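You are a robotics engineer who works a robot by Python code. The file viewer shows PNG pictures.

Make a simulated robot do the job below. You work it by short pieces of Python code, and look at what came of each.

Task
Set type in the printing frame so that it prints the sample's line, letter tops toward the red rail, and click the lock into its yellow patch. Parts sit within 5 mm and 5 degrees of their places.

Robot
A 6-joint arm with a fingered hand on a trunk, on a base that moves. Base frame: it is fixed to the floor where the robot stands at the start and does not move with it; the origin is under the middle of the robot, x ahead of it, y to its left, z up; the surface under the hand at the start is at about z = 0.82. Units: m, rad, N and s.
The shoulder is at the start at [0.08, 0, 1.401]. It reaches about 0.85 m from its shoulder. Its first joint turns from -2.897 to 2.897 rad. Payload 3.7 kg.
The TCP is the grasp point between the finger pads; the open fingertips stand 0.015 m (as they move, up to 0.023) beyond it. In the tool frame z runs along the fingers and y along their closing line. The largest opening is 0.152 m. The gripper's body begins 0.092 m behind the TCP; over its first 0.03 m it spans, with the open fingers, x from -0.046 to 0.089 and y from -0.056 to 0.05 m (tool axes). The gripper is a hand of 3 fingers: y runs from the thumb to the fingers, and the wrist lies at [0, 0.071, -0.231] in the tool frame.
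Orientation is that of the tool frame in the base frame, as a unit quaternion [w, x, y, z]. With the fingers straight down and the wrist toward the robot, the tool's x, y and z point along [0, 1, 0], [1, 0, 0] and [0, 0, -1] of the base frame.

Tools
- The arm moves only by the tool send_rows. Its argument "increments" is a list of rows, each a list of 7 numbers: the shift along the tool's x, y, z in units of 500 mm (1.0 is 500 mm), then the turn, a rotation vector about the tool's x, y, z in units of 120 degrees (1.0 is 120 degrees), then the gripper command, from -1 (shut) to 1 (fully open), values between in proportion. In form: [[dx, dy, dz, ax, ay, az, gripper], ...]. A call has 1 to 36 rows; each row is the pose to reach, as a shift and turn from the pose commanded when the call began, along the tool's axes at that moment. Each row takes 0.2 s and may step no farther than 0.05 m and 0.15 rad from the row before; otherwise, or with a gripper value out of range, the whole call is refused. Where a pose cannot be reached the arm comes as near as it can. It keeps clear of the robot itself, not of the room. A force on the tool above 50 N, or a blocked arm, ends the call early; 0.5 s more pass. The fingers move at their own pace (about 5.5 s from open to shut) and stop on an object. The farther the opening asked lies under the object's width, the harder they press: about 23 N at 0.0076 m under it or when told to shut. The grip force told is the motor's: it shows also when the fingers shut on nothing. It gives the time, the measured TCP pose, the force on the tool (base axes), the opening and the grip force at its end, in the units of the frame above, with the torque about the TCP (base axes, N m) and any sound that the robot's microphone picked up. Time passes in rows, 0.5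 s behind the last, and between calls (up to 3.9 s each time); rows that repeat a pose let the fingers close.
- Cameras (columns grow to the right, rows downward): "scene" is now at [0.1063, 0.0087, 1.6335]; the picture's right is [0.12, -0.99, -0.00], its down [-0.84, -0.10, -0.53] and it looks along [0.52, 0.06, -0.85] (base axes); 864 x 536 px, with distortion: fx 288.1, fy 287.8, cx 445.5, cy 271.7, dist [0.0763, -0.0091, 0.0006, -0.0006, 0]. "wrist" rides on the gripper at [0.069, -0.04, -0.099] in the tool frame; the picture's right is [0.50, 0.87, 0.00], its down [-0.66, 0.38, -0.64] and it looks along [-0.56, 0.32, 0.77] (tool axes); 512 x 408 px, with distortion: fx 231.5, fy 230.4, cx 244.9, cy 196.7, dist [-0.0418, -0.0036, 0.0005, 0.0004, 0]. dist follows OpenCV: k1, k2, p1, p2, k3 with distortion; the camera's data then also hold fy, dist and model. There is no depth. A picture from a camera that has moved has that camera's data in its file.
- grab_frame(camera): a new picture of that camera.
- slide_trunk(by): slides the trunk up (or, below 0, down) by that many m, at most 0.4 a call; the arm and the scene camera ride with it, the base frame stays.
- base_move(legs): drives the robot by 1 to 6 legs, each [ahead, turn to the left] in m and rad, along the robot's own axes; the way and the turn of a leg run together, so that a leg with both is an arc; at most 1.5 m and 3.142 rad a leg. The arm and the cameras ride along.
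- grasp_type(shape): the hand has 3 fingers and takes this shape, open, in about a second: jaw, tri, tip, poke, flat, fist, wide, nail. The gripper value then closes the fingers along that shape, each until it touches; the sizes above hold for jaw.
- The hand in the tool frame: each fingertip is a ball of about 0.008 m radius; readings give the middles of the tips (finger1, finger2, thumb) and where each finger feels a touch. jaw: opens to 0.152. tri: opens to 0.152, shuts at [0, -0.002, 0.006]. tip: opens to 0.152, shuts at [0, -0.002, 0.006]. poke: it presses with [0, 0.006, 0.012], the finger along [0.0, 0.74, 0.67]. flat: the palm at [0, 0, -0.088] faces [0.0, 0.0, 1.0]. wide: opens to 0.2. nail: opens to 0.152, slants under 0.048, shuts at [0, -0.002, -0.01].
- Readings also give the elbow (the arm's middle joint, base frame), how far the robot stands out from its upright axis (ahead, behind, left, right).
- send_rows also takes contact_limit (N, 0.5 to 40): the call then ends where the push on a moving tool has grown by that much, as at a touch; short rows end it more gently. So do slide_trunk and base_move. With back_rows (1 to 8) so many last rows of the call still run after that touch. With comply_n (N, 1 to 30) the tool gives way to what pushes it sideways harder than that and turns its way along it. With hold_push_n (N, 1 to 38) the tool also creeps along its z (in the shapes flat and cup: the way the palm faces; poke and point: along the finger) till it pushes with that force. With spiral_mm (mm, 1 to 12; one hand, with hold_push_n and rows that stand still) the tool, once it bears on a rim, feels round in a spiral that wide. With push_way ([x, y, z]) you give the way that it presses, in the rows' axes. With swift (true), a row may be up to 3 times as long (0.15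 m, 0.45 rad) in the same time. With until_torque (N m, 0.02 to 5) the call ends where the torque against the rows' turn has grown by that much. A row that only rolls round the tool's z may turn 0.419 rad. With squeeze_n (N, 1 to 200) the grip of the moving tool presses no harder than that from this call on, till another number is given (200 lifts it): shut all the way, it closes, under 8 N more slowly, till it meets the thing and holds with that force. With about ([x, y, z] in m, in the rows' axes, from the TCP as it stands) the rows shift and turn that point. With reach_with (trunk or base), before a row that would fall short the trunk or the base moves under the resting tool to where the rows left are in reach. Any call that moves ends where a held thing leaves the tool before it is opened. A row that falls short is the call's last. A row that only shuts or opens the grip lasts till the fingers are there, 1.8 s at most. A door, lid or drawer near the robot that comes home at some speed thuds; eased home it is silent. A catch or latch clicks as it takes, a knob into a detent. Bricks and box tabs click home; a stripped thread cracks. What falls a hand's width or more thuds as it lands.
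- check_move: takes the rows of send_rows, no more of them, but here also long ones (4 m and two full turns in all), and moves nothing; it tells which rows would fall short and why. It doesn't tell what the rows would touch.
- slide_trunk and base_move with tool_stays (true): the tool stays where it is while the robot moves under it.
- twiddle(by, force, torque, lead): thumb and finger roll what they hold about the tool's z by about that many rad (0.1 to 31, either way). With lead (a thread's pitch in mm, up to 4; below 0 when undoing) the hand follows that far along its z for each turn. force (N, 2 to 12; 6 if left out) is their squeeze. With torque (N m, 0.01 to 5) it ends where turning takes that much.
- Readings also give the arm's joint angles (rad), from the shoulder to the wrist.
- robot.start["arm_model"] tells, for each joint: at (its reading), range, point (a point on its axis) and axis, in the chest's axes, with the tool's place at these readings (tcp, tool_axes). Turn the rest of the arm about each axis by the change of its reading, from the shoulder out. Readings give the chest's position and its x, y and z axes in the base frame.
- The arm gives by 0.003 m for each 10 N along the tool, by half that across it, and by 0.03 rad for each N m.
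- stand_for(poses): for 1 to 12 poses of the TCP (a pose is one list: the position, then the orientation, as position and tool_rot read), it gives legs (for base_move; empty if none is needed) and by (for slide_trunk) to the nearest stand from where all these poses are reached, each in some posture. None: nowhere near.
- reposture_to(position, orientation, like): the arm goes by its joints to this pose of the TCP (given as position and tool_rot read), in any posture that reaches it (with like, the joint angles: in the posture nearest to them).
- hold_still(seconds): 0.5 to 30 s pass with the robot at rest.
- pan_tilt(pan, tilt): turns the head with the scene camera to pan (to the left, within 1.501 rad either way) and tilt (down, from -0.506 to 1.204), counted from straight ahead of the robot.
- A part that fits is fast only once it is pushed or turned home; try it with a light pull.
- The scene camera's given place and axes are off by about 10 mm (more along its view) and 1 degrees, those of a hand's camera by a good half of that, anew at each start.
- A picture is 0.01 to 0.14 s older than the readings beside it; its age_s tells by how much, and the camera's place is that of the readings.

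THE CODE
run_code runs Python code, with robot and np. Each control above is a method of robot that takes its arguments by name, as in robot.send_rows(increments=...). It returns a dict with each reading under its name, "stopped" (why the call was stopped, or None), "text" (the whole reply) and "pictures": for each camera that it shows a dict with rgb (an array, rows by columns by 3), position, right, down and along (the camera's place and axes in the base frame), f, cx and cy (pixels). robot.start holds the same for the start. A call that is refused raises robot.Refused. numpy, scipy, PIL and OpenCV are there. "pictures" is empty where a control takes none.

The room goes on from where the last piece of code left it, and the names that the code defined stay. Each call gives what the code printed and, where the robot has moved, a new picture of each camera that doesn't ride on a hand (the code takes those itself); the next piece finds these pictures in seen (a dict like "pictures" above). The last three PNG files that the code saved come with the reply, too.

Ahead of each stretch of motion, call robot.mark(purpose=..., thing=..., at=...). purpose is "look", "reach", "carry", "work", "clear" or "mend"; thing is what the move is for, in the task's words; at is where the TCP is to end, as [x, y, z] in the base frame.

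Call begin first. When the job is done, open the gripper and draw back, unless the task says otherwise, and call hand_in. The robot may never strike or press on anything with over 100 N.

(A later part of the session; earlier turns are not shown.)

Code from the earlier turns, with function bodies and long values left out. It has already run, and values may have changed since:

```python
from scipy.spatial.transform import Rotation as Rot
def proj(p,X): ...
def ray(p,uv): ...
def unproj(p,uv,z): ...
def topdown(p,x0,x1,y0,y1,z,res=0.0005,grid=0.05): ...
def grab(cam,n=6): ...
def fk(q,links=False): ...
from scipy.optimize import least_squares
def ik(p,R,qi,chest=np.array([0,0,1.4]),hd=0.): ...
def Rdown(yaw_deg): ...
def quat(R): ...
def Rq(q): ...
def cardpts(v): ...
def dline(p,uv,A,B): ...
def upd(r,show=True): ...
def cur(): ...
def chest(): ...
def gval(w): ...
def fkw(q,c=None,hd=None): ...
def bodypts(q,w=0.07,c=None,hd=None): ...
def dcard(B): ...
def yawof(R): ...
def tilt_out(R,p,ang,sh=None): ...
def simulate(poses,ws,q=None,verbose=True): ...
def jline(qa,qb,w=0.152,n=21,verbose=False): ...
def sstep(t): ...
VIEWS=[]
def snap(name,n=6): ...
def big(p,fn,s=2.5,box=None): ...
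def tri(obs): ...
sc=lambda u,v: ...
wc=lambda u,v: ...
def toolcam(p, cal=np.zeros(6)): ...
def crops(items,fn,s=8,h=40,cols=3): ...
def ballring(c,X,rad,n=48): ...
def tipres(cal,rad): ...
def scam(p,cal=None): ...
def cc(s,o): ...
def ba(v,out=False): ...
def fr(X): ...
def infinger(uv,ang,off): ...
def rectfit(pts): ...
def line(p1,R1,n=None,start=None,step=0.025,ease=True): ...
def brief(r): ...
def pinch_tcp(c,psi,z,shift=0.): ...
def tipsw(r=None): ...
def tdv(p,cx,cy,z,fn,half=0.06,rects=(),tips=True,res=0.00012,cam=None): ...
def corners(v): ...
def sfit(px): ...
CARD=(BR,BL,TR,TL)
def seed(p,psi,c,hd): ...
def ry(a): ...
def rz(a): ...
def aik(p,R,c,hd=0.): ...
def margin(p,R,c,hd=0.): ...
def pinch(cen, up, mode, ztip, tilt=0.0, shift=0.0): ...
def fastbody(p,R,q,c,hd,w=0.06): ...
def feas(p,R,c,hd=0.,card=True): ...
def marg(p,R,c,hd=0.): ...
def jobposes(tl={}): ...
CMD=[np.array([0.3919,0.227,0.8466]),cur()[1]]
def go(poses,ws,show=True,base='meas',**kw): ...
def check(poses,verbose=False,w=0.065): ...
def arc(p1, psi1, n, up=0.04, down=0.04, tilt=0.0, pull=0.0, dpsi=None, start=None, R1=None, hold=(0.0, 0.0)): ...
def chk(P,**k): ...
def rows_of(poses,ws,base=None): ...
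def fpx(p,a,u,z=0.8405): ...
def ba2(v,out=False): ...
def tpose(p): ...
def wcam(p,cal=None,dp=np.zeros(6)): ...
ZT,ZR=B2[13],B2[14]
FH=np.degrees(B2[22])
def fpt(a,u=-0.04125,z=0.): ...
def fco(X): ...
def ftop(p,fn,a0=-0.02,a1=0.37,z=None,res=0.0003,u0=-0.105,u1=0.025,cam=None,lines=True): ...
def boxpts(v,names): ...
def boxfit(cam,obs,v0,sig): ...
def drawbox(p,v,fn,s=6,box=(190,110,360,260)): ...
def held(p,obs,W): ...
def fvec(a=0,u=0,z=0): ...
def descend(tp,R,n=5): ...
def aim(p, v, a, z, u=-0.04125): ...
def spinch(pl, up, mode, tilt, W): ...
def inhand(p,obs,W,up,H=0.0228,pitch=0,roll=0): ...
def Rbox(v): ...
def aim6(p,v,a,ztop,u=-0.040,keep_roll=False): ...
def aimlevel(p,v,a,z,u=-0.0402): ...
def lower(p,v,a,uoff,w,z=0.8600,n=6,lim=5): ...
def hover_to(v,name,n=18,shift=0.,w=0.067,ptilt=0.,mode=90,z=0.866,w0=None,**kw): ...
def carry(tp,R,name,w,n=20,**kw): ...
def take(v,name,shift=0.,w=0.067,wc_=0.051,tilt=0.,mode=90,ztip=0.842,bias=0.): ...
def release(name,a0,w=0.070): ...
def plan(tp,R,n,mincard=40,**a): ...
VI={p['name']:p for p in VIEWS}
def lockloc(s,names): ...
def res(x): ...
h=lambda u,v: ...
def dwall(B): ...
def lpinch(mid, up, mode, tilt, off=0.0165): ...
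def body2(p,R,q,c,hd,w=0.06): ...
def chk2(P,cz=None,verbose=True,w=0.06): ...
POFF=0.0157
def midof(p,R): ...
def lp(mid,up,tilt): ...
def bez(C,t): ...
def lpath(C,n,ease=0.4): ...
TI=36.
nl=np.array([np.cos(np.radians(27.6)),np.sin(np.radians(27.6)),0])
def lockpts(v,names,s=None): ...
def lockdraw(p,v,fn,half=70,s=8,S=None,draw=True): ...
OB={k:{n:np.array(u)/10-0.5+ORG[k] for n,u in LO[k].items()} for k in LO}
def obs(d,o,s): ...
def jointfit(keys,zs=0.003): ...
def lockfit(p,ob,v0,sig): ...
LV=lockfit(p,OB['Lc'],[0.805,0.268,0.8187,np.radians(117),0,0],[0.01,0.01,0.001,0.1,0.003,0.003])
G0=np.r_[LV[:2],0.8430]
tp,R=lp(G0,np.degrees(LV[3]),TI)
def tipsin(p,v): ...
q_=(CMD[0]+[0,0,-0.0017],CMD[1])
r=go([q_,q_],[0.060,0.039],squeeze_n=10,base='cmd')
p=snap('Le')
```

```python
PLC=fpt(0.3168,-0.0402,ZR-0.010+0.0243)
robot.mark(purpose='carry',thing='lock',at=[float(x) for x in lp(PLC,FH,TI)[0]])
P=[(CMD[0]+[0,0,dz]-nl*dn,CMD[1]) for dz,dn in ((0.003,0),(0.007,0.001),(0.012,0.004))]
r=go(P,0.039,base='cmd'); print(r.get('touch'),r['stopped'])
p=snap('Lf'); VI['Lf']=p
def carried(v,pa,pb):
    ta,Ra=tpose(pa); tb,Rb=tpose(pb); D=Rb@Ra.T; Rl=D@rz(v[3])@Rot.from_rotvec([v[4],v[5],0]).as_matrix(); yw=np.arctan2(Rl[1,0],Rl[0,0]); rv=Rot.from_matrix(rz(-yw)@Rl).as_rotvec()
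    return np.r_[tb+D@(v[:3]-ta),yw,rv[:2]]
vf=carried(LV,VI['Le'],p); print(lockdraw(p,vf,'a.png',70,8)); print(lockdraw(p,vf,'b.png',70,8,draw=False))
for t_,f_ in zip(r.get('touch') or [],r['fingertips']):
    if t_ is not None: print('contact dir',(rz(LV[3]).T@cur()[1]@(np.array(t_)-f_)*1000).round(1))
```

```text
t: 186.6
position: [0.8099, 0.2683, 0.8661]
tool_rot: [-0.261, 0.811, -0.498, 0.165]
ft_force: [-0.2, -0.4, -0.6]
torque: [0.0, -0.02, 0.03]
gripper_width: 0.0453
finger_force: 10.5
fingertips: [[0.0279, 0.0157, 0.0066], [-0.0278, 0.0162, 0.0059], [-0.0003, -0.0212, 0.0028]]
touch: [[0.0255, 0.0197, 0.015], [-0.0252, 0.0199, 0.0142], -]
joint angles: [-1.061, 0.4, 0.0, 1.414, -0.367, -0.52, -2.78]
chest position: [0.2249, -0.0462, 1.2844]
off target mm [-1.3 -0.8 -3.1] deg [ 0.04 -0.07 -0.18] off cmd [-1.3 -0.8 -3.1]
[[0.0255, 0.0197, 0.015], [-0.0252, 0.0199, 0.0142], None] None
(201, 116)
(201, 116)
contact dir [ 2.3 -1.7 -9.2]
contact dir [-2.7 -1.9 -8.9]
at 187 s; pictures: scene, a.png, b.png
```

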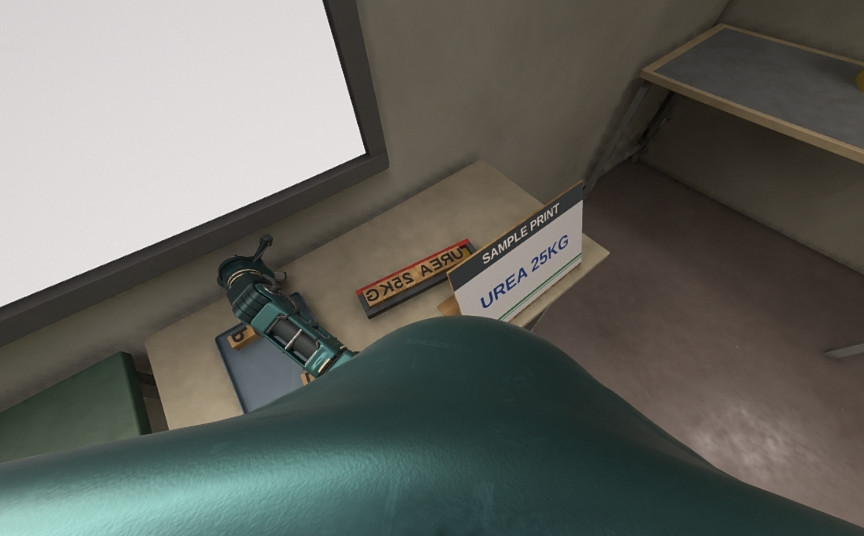

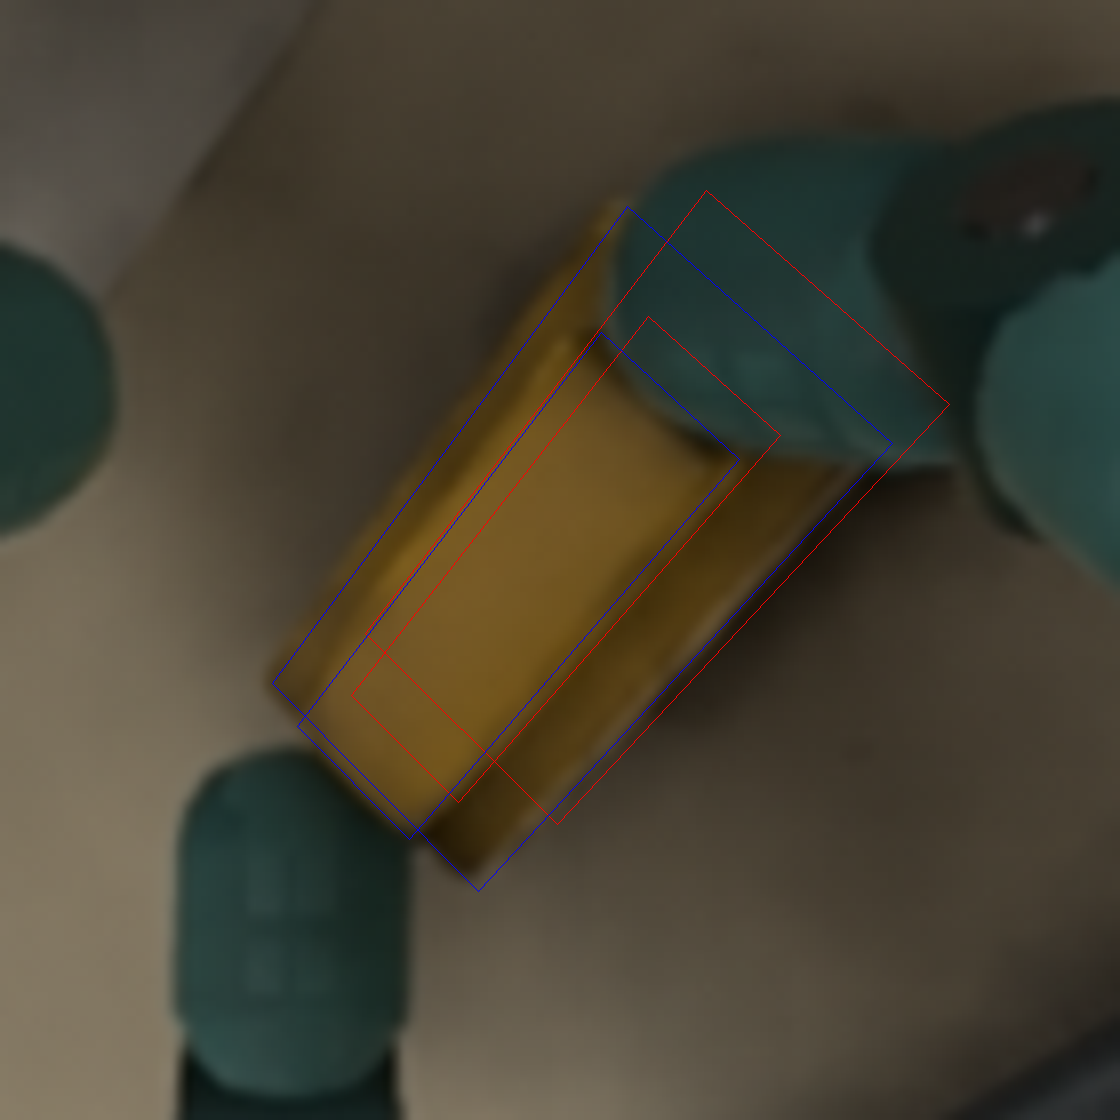

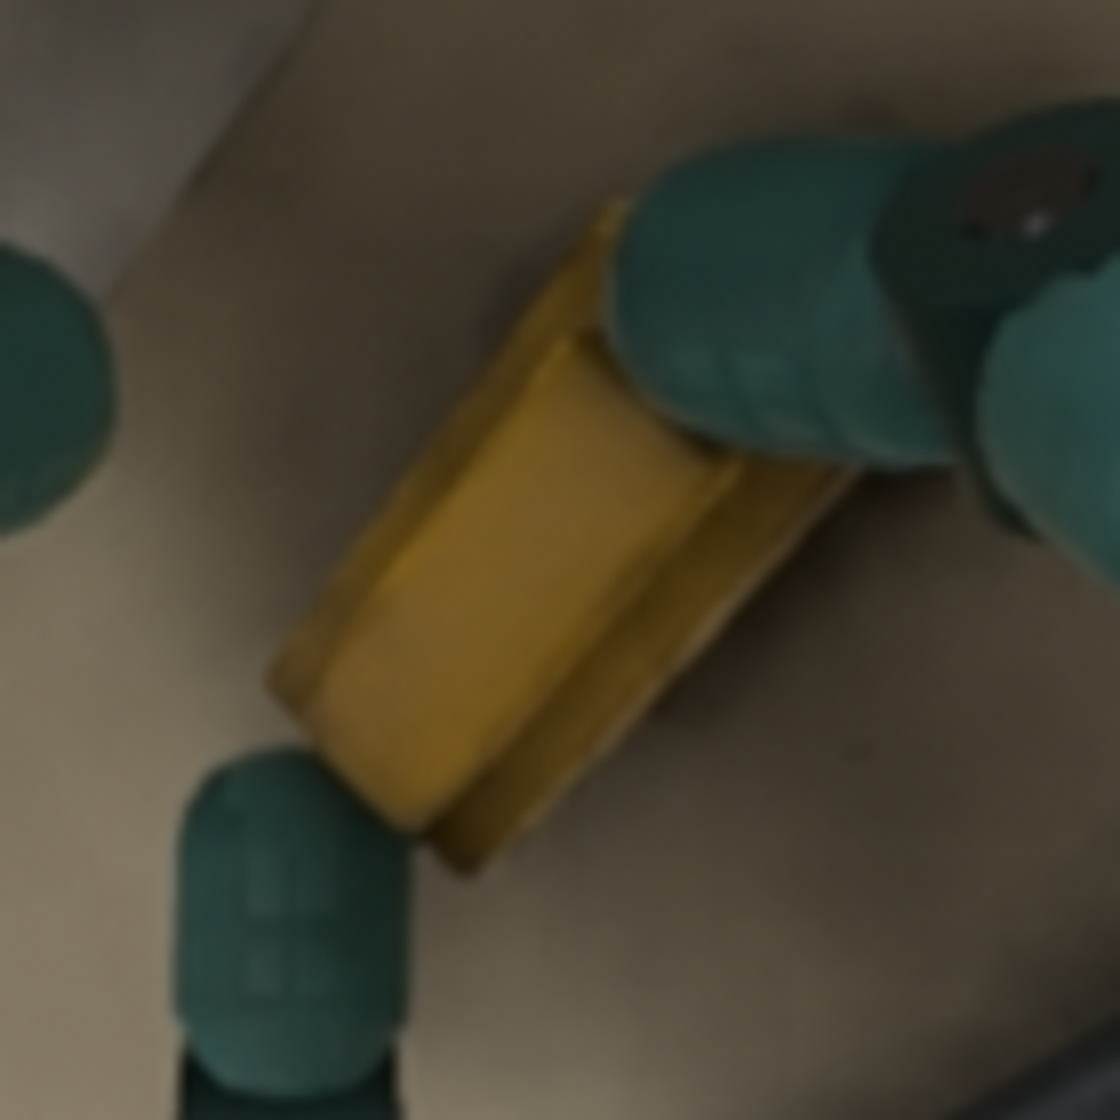

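```python
OB['Lf']=obs({'t-+':(617,195),'t++':(262,682),'t+-':(467,884),'r-+':(572,335),'r--':(718,463),'r+-':(405,835),'r++':(296,722)},(201,116),8)
vf=lockfit(p,OB['Lf'],vf,[0.003,0.003,0.0007,0.05,0.05,0.05]); tipsin(p,vf)
print(CARD, 'gusset',unproj(wcam([v for v in VIEWS if v.get('name')=='now'][0]),wc(1098,205),0.832))
m1=midof(*CMD); HP=fpt(0.3168,-0.0402,ZR+0.017+0.0243)
Pc=lpath([np.r_[m1,117,TI],np.r_[m1-nl*0.04+[0,0,0.045],117,TI],np.r_[0.75,0.17,0.905,95,TI],np.r_[0.78,-0.10,0.905,30,TI],np.r_[HP+[0.01,0,0.03],FH,TI],np.r_[HP+[0,0,0.015],FH,TI],np.r_[HP,FH,TI]],28,ease=0.1)
chk2(Pc+[lp(PLC,FH,TI)],w=0.047)
print(max(np.linalg.norm(a[0]-b[0]) for a,b in zip(Pc[:-1],Pc[1:])),max(Rot.from_matrix(a[1].T@b[1]).magnitude() for a,b in zip(Pc[:-1],Pc[1:])))
c,hd=chest(); tp,R=lp(PLC,FH,TI); q,sl=aik(tp,R,c,hd); B=body2(tp,R,q,c,hd,0.047)
print([(i,round(dcard(B[i:i+1])*1e3),B[i].round(3)) for i in range(len(B)) if dcard(B[i:i+1])<0.05])
```

```text
px rms 0.65 [0.8024 0.2644 0.8288] [117.1  -0.1   2.1]
[[-28.4   0.1  22.6]
 [ 27.3   0.8  24.6]
 [ -1.  -27.6  48.2]
 [-27.    0.5  23.1]
 [ 26.    0.3  24.8]]
(array([ 0.6315, -0.5791,  0.8191]), array([ 0.485 , -0.2029,  0.8191]), array([ 0.724 , -0.5387,  1.0443]), array([ 0.5819, -0.1632,  1.0443])) gusset [ 0.6418 -0.2209  0.832 ]
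[0.805 0.264 0.877] [-1.06  0.38  1.48 -0.35 -0.57 -2.8 ] sl 112 wall 22(38) card 171 armlow 0.921
[0.799 0.257 0.885] [-1.06  0.36  1.54 -0.36 -0.61 -2.79] sl 123 wall 23(38) card 170 armlow 0.917
[0.793 0.247 0.891] [-1.07  0.34  1.6  -0.41 -0.66 -2.75] sl 134 wall 28(38) card 170 armlow 0.914
[0.789 0.233 0.896] [-1.07  0.32  1.66 -0.46 -0.71 -2.7 ] sl 144 wall 35(38) card 170 armlow 0.911
[0.785 0.215 0.901] [-1.07  0.29  1.71 -0.54 -0.77 -2.64] sl 155 wall 45(38) card 170 armlow 0.908
[0.782 0.194 0.905] [-1.07  0.27  1.76 -0.62 -0.83 -2.58] sl 165 wall 51(43) card 169 armlow 0.905
[0.779 0.17  0.908] [-1.07  0.25  1.8  -0.7  -0.9  -2.51] sl 174 wall 60(43) card 168 armlow 0.903
[0.778 0.142 0.911] [-1.06  0.23  1.84 -0.78 -0.97 -2.45] sl 181 wall 71(43) card 167 armlow 0.901
[0.776 0.111 0.913] [-1.04  0.22  1.87 -0.86 -1.04 -2.4 ] sl 187 wall 84(43) card 165 armlow 0.899
[0.775 0.078 0.915] [-1.01  0.21  1.88 -0.93 -1.11 -2.35] sl 191 wall 98(43) card 162 armlow 0.898
[0.774 0.043 0.917] [-0.97  0.21  1.89 -0.99 -1.18 -2.31] sl 193 wall 113(43) card 158 armlow 0.898
[0.773 0.007 0.918] [-0.93  0.22  1.89 -1.04 -1.24 -2.27] sl 193 wall 129(43) card 151 armlow 0.898
[ 0.772 -0.028  0.919] [-0.87  0.22  1.89 -1.09 -1.29 -2.24] sl 191 wall 145(43) card 134 armlow 0.899
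[ 0.771 -0.064  0.919] [-0.81  0.24  1.87 -1.12 -1.33 -2.22] sl 188 wall 158(36) card 115 armlow 0.901
[ 0.77  -0.098  0.919] [-0.75  0.25  1.85 -1.15 -1.37 -2.19] sl 183 wall 164(36) card 101 armlow 0.903
[ 0.768 -0.13   0.919] [-0.69  0.27  1.82 -1.18 -1.4  -2.17] sl 177 wall 171(36) card 88 armlow 0.905
[ 0.767 -0.159  0.919] [-0.63  0.29  1.79 -1.19 -1.42 -2.15] sl 171 wall 178(36) card 78 armlow 0.907
[ 0.765 -0.186  0.919] [-0.57  0.31  1.76 -1.21 -1.43 -2.13] sl 164 wall 185(36) card 68 armlow 0.910
[ 0.763 -0.209  0.918] [-0.53  0.33  1.72 -1.22 -1.44 -2.11] sl 157 wall 192(36) card 60 armlow 0.913
[ 0.761 -0.229  0.917] [-0.48  0.35  1.69 -1.23 -1.45 -2.09] sl 151 wall 198(36) card 53 armlow 0.915
[ 0.759 -0.245  0.915] [-0.45  0.36  1.66 -1.23 -1.45 -2.08] sl 146 wall 202(15) card 47 armlow 0.917
[ 0.758 -0.258  0.913] [-0.42  0.37  1.64 -1.24 -1.45 -2.06] sl 141 wall 202(15) card 43 armlow 0.919
[ 0.756 -0.267  0.911] [-0.4   0.37  1.62 -1.24 -1.45 -2.05] sl 138 wall 202(15) card 40 armlow 0.919
[ 0.755 -0.274  0.909] [-0.39  0.38  1.61 -1.24 -1.44 -2.04] sl 136 wall 202(15) card 38 armlow 0.920
[ 0.753 -0.278  0.906] [-0.38  0.38  1.6  -1.24 -1.44 -2.03] sl 134 wall 203(15) card 35 armlow 0.920
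[ 0.753 -0.28   0.903] [-0.37  0.37  1.59 -1.24 -1.44 -2.02] sl 132 wall 204(15) card 34 armlow 0.919
[ 0.752 -0.281  0.9  ] [-0.37  0.37  1.59 -1.24 -1.43 -2.01] sl 131 wall 204(15) card 34 armlow 0.919
[ 0.752 -0.281  0.897] [-0.37  0.37  1.58 -1.25 -1.43 -2.  ] sl 130 wall 204(15) card 34 armlow 0.919
[ 0.752 -0.281  0.87 ] [-0.37  0.35  1.5  -1.26 -1.4  -1.91] sl 115 wall 203(15) card 37 armlow 0.916
0.03583290834455116 0.125411950421229
[(8, 40, array([ 0.539, -0.087,  0.966,  0.05 ])), (9, 37, array([ 0.563, -0.088,  0.973,  0.05 ])), (10, 39, array([ 0.588, -0.089,  0.98 ,  0.05 ])), (11, 45, array([ 0.612, -0.089,  0.987,  0.05 ])), (32, 50, array([ 0.678, -0.268,  0.979,  0.028])), (40, 40, array([ 0.508, -0.086,  0.969,  0.058]))]
at 187 s; pictures: none, as the robot has not moved
```

```python
r=go(Pc,0.039,base='cmd'); print(r['stopped'])
p=snap('Lg'); VI['Lg']=p; big(p,'w.png',2.5); vg=carried(vf,VI['Lf'],p); print(lockdraw(p,vg,'b.png',80,7,draw=False)); print(fco(vg[:3]),np.degrees(vg[3:]))
bk=ftop(p,'f.png',a0=0.24,a1=0.37,res=0.00013)
```

```text
t: 195.2
position: [0.7519, -0.2806, 0.8942]
tool_rot: [0.033, -0.105, 0.946, -0.304]
ft_force: [-0.8, -0.3, -1.1]
torque: [-0.04, 0.02, 0.02]
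gripper_width: 0.0451
finger_force: 9.9
fingertips: [[0.0279, 0.0157, 0.0066], [-0.0278, 0.0162, 0.0059], [-0.0003, -0.0212, 0.0028]]
touch: [[0.0249, 0.021, 0.0134], [-0.0247, 0.0197, 0.0133], -]
joint angles: [-0.37, 0.368, 0.0, 1.578, -1.239, -1.431, -2.004]
chest position: [0.225, -0.0463, 1.2844]
off target mm [-0.1  0.6 -3.3] deg [0.35 0.16 0.01] off cmd [-0.1  0.6 -3.3]
None
(190, 105)
[315.0418 -39.2889  14.5474] [12.8634  0.2896  1.8111]
at 196 s; pictures: scene, w.png, b.png, f.png
```

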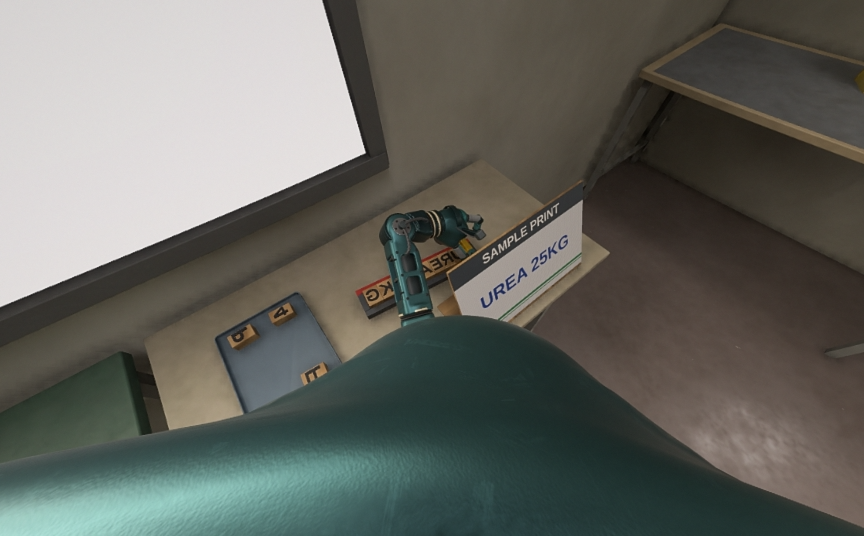

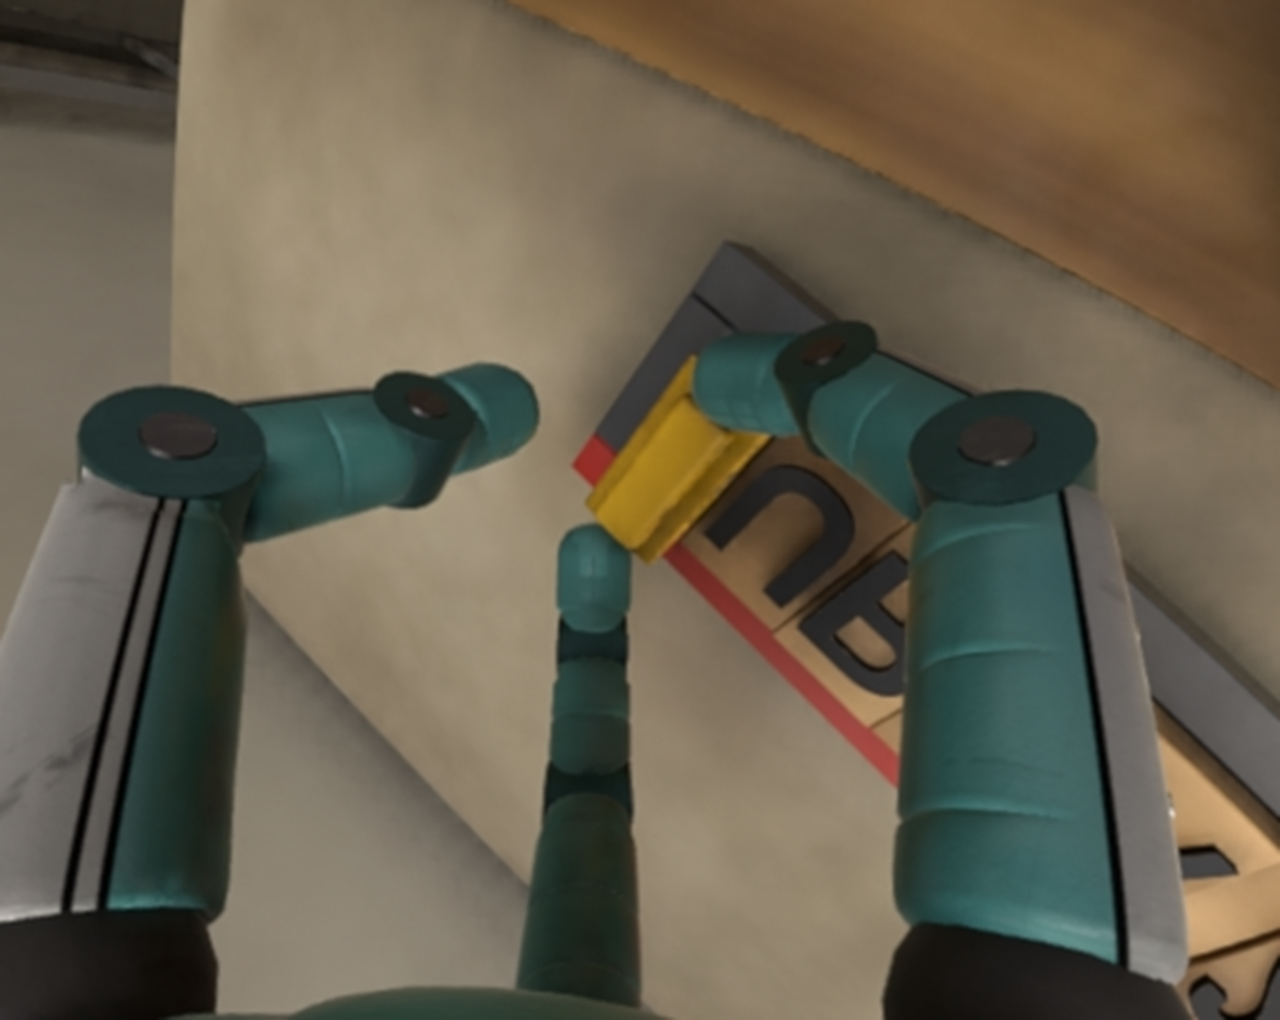

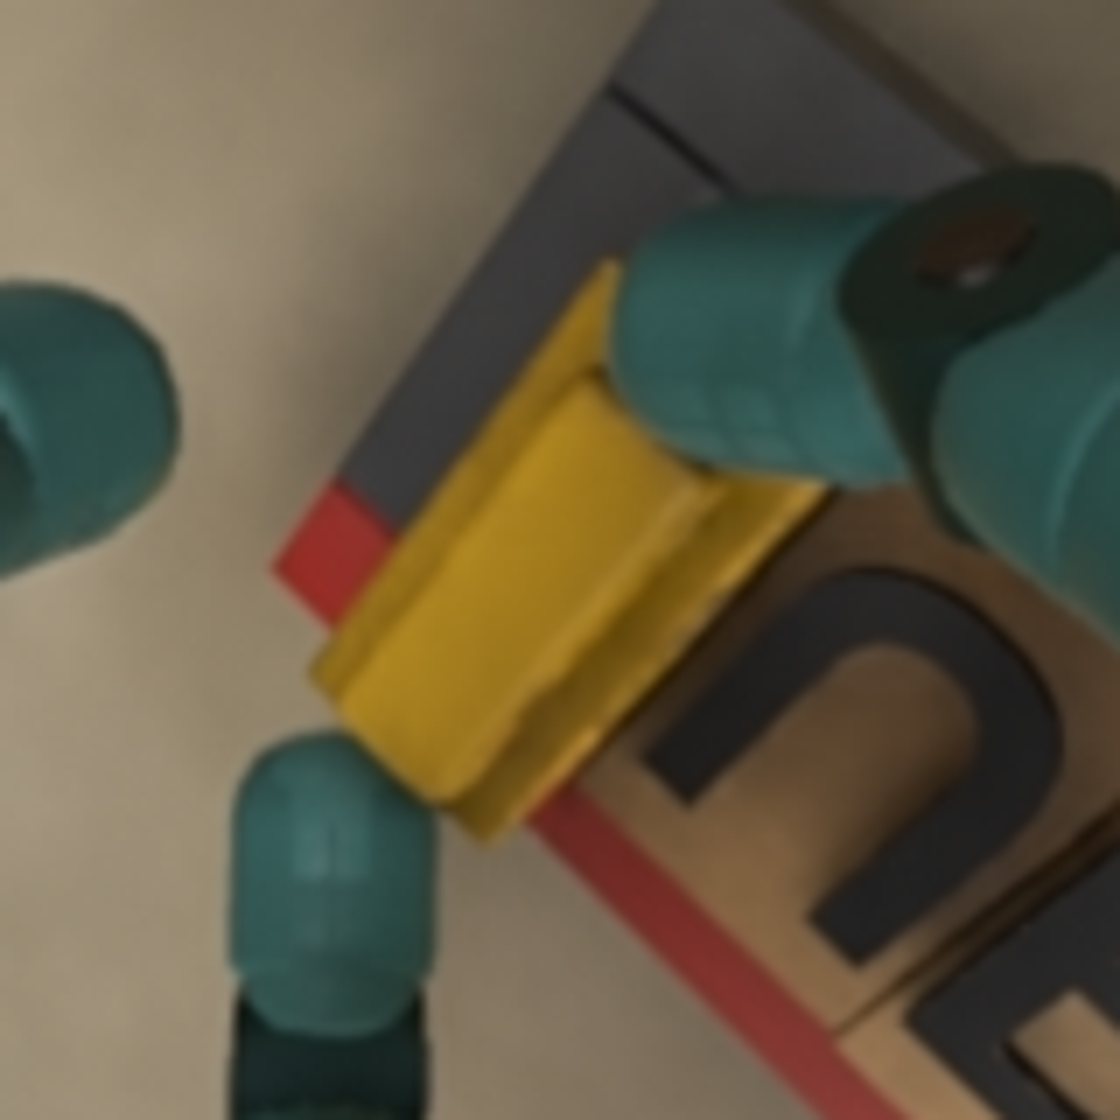

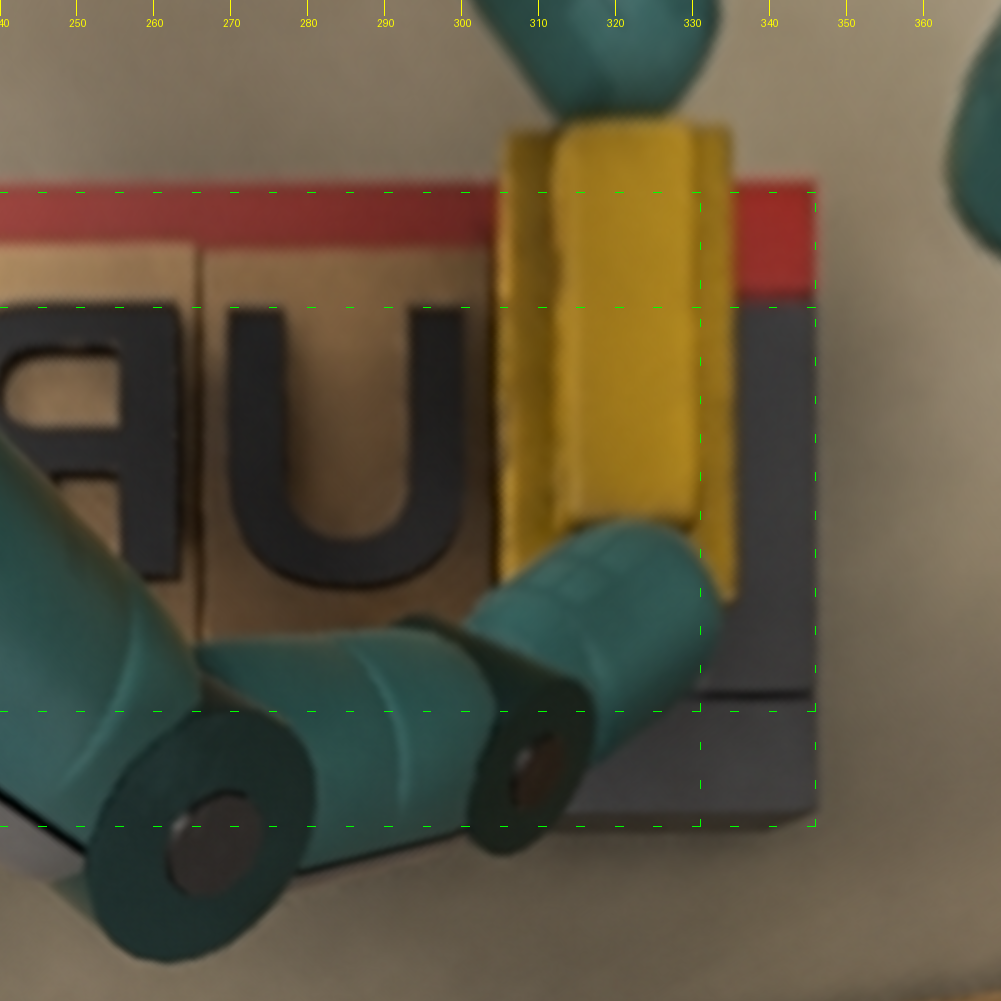

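```python
OB['Lg']=obs({'t-+':(612,250),'t++':(303,675),'t+-':(486,850),'r-+':(580,368),'r--':(708,482),'r+-':(437,810),'r++':(336,712)},(190,105),7)
for z0 in (0.8184,0.8194):
    v0=carried(np.r_[LV[:2],z0,LV[3:]],VI['Le'],p)
    vg=lockfit(p,OB['Lg'],v0,[0.003,0.003,0.0002,0.05,0.005,0.005]); tipsin(p,vg); print(fco(vg[:3]))
v_=lockfit(p,OB['Lg'],v0,[0.003,0.003,0.003,0.05,0.05,0.005]); tipsin(p,v_); print(fco(v_[:3]))
print(fco(wcam(p)['position']), fco(tpose(p)[0])-fco(cur()[0]))
print(bk(816,181),bk(815,812),bk(770,299),bk(770,695))
lockdraw(p,vg,'a.png',80,7)
```

```text
px rms 0.69 [ 0.7514 -0.2707  0.8555] [13.4  0.1  0.2]
[[-28.6   0.5  24.1]
 [ 27.1   0.6  24.5]
 [ -0.8 -27.6  48.7]
 [-27.2   0.8  24.6]
 [ 25.8   0.1  24.7]]
[315.181  -38.4354  13.8922]
px rms 0.72 [ 0.7508 -0.2706  0.8564] [13.3  0.1  0.4]
[[-28.1   0.3  23.1]
 [ 27.6   0.4  23.7]
 [ -0.4 -27.8  47.9]
 [-26.7   0.6  23.6]
 [ 26.3  -0.   23.9]]
[315.0123 -38.9596  14.7706]
px rms 0.65 [ 0.7518 -0.2712  0.8551] [13.4 -1.6  0.1]
[[-28.7   0.4  24.5]
 [ 27.    0.5  24.8]
 [ -0.9 -28.4  48.3]
 [-27.3   0.7  25. ]
 [ 25.7   0.1  25. ]]
[315.8142 -38.2043  13.5062]
[ 294.5753 -103.425   147.9431] [-0.9751  1.1257 -0.0621]
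[0.3461 0.0015] [ 0.3459 -0.0806] [ 0.3401 -0.0139] [ 0.3401 -0.0653]
at 196 s; pictures: a.png
```

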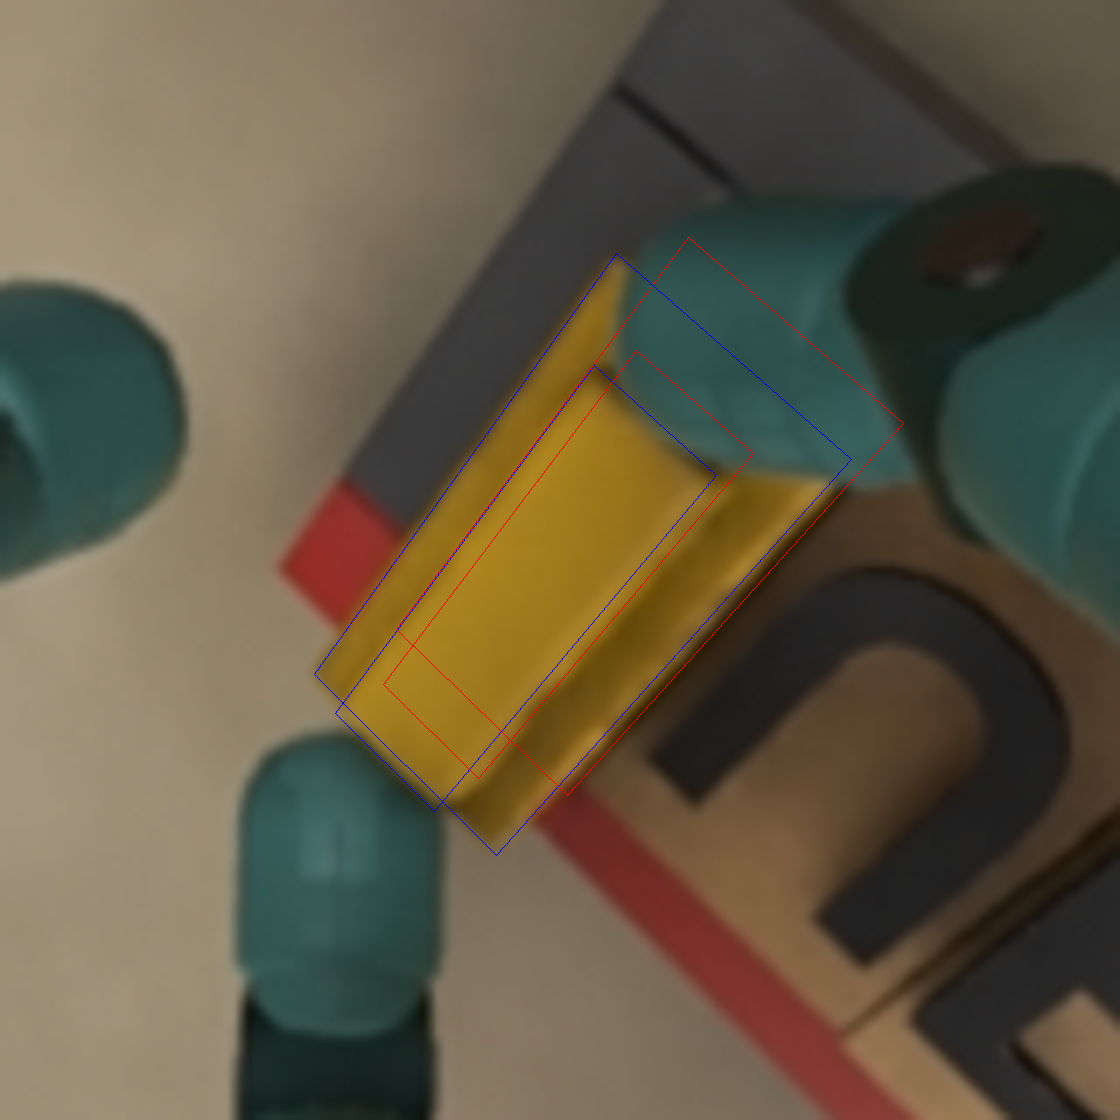

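```python
p0,R0=cur(); ZH=p0[2]; tp=p0+fvec(2.0,-1.1,-22.0); R=rz(np.radians(-0.6))@R0
r=go(descend(tp,R,8),0.039,contact_limit=4); print(r['text'])
p=snap('Lh'); VI['Lh']=p; vh=carried(vg,VI['Lg'],p); print(lockdraw(p,vh,'a.png',80,7)); print(fco(vh[:3]),np.degrees(vh[3:]))
bk=ftop(p,'f.png',a0=0.24,a1=0.37,res=0.00013)
```

```text
t: 199.9
position: [0.7509, -0.2824, 0.8733]
tool_rot: [0.031, -0.101, 0.947, -0.305]
ft_force: [-0.1, -0.3, -0.4]
torque: [-0.01, -0.01, 0.0]
gripper_width: 0.0451
finger_force: 10.2
fingertips: [[0.0279, 0.0157, 0.0066], [-0.0278, 0.0162, 0.0059], [-0.0003, -0.0212, 0.0028]]
touch: [[0.0249, 0.0203, 0.0136], [-0.0254, 0.0202, 0.0142], -]
joint angles: [-0.365, 0.36, 0.0, 1.508, -1.251, -1.408, -1.927]
chest position: [0.2249, -0.0463, 1.2844]
off target mm [-0.4  0.4  1.1] deg [-0.08  0.07  0.08] off cmd [-0.5  1.2 -2.2]
t: 199.9
position: [0.7509, -0.2824, 0.8733]
tool_rot: [0.031, -0.101, 0.947, -0.305]
ft_force: [-0.1, -0.3, -0.4]
torque: [-0.01, -0.01, 0.0]
gripper_width: 0.0451
finger_force: 10.2
shape: jaw
fingertips: [[0.0279, 0.0157, 0.0066], [-0.0278, 0.0162, 0.0059], [-0.0003, -0.0212, 0.0028]]
touch: [[0.0249, 0.0203, 0.0136], [-0.0254, 0.0202, 0.0142], -]
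joint angles: [-0.365, 0.36, 0.0, 1.508, -1.251, -1.408, -1.927]
elbow: [0.4534, -0.084, 0.9755]
joints allow a turn about the tool's z of: [1.047, -0.873]
trunk travel left (down, up): [-0.642, 0.198]
robot x, y, heading: [0.2254, -0.0451, -0.407]
stands out: [0.611, 0.268, 0.304, 0.304]
chest position: [0.2249, -0.0463, 1.2844]
chest axes: [[0.9181, -0.3963, -0.0001], [0.3963, 0.9181, 0.0], [0.0001, 0.0, 1.0]]
head pan, tilt: [0.115, 1.014]
(189, 105)
[318.1702 -40.714   -6.5284] [12.8548  0.1076  0.4116]
at 201 s; pictures: scene, a.png, f.png
```

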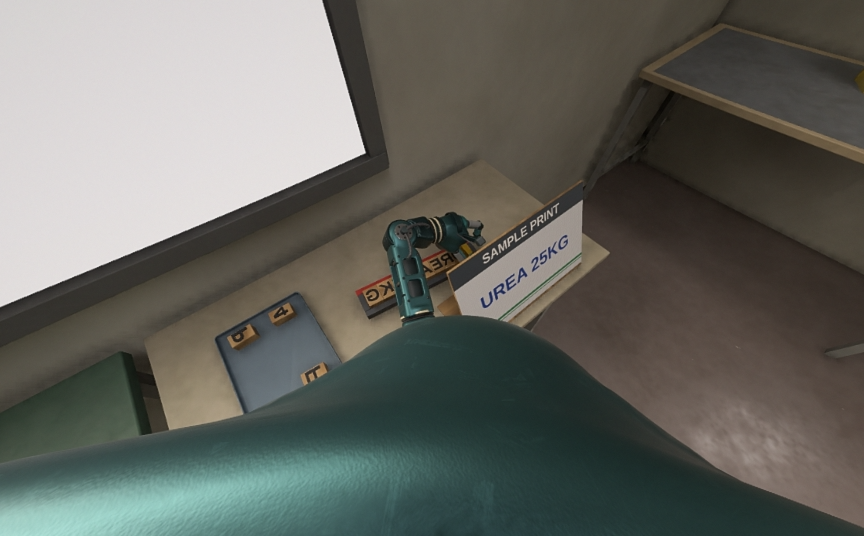

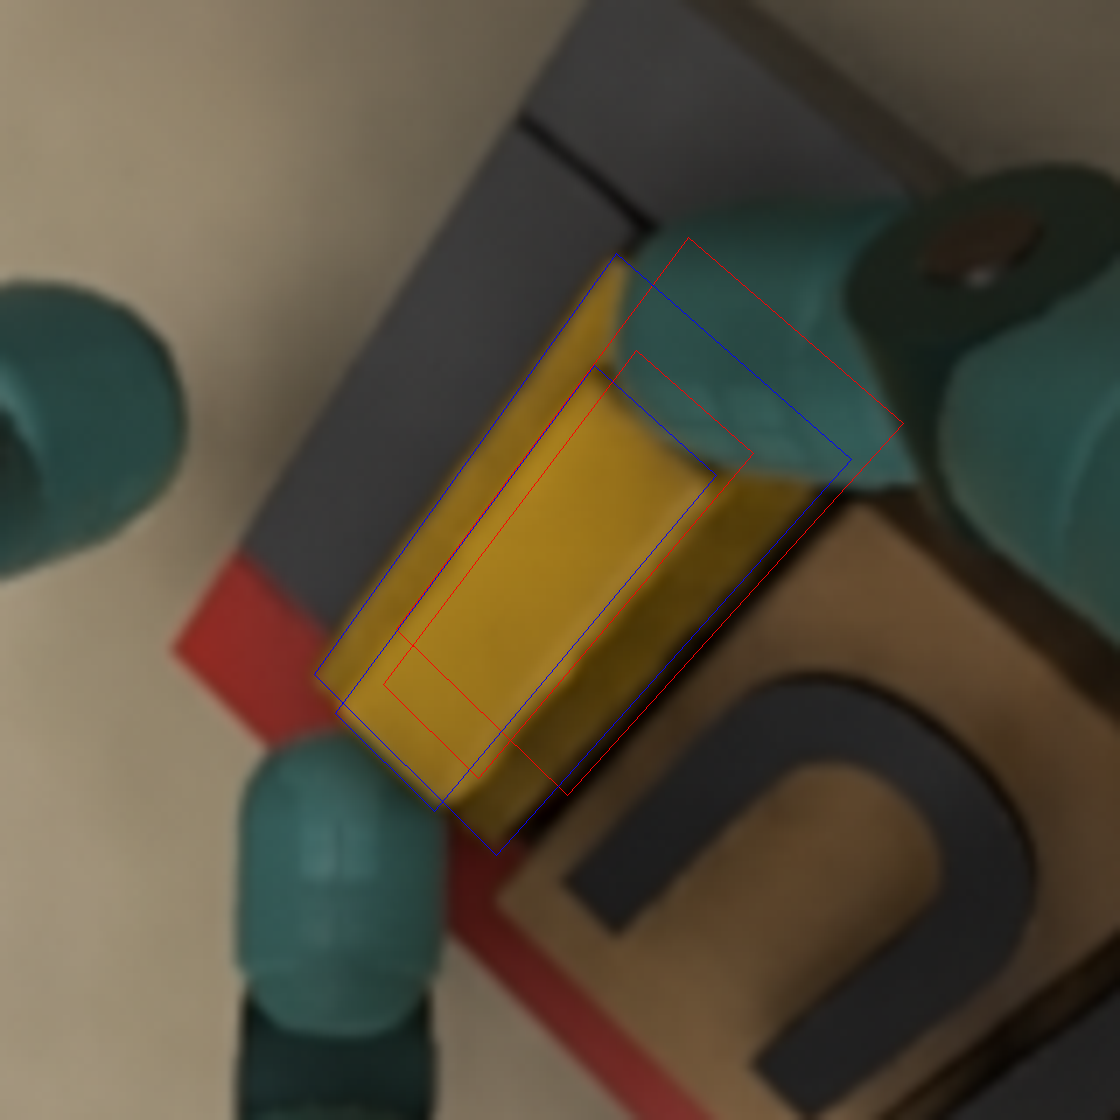

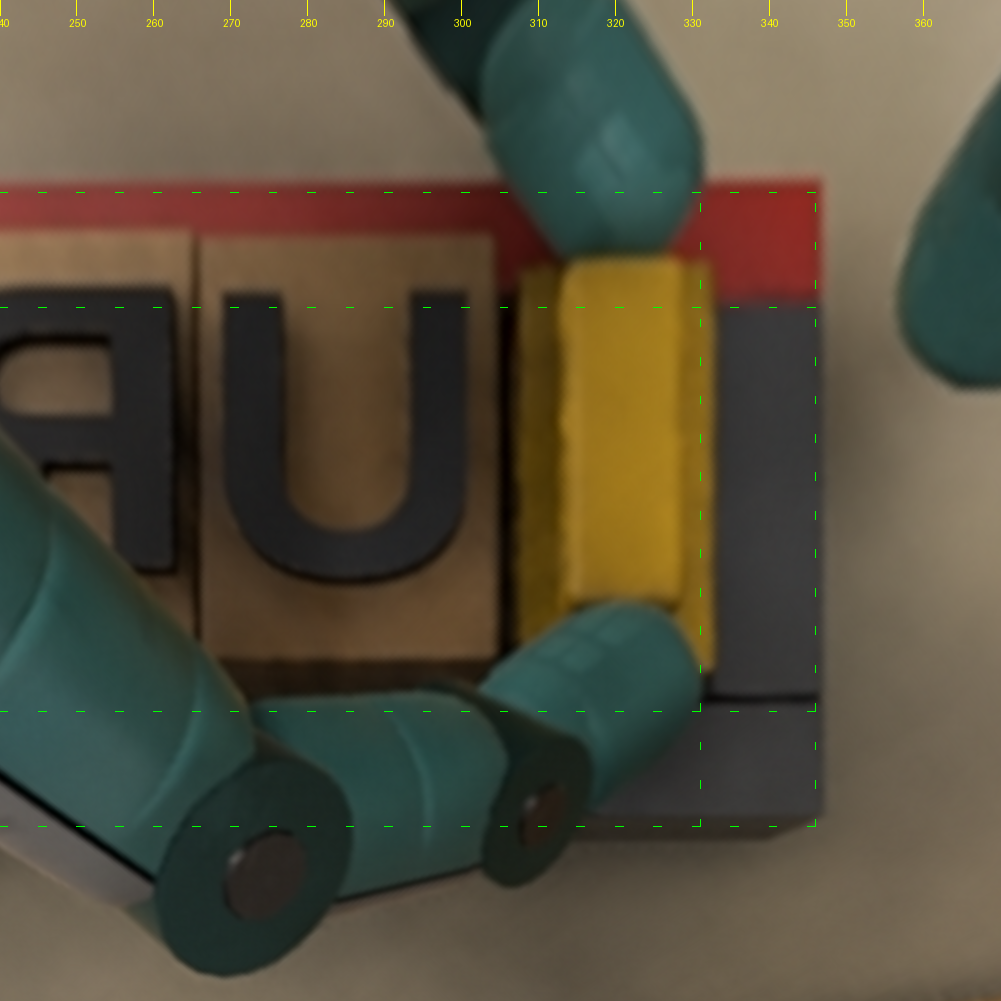

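```python
robot.mark(purpose='work',thing='lock',at=[float(x) for x in cur()[0]+[0,0,-0.004]])
C0=(CMD[0].copy(),CMD[1].copy())
P=[(C0[0]+[0,0,-0.001*i],C0[1]) for i in range(1,11)]
r=go(P,0.039,base='cmd',contact_limit=18,show=False); print(r['text'])
p=snap('Li'); VI['Li']=p; vi=carried(vg,VI['Lg'],p); print(lockdraw(p,vi,'a.png',80,7)); print(fco(vi[:3]),np.degrees(vi[3:]))
bk=ftop(p,'f.png',a0=0.24,a1=0.37,res=0.00013)
```

```text
t: 203.1
position: [0.752, -0.283, 0.869]
tool_rot: [0.034, -0.1, 0.945, -0.308]
ft_force: [-1.2, -0.3, 12.1]
torque: [0.09, 0.13, 0.02]
gripper_width: 0.0455
finger_force: 9.8
shape: jaw
fingertips: [[0.0279, 0.0157, 0.0066], [-0.0278, 0.0162, 0.0059], [-0.0003, -0.0212, 0.0028]]
touch: [[0.0242, 0.0194, 0.0136], [-0.0245, 0.02, 0.0141], -]
joint angles: [-0.365, 0.36, 0.0, 1.485, -1.262, -1.401, -1.902]
elbow: [0.4534, -0.084, 0.9755]
joints allow a turn about the tool's z of: [1.047, -0.873]
trunk travel left (down, up): [-0.642, 0.198]
robot x, y, heading: [0.2254, -0.0451, -0.409]
stands out: [0.612, 0.268, 0.304, 0.304]
chest position: [0.2231, -0.046, 1.2836]
chest axes: [[0.9181, -0.3964, 0.0017], [0.3964, 0.9181, 0.0002], [-0.0016, 0.0005, 1.0]]
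head pan, tilt: [0.115, 1.014]
heard: snap
(189, 105)
[318.5548 -39.8844 -10.9501] [12.8326 -0.3045  0.1279]
at 204 s; pictures: scene, a.png, f.png
```

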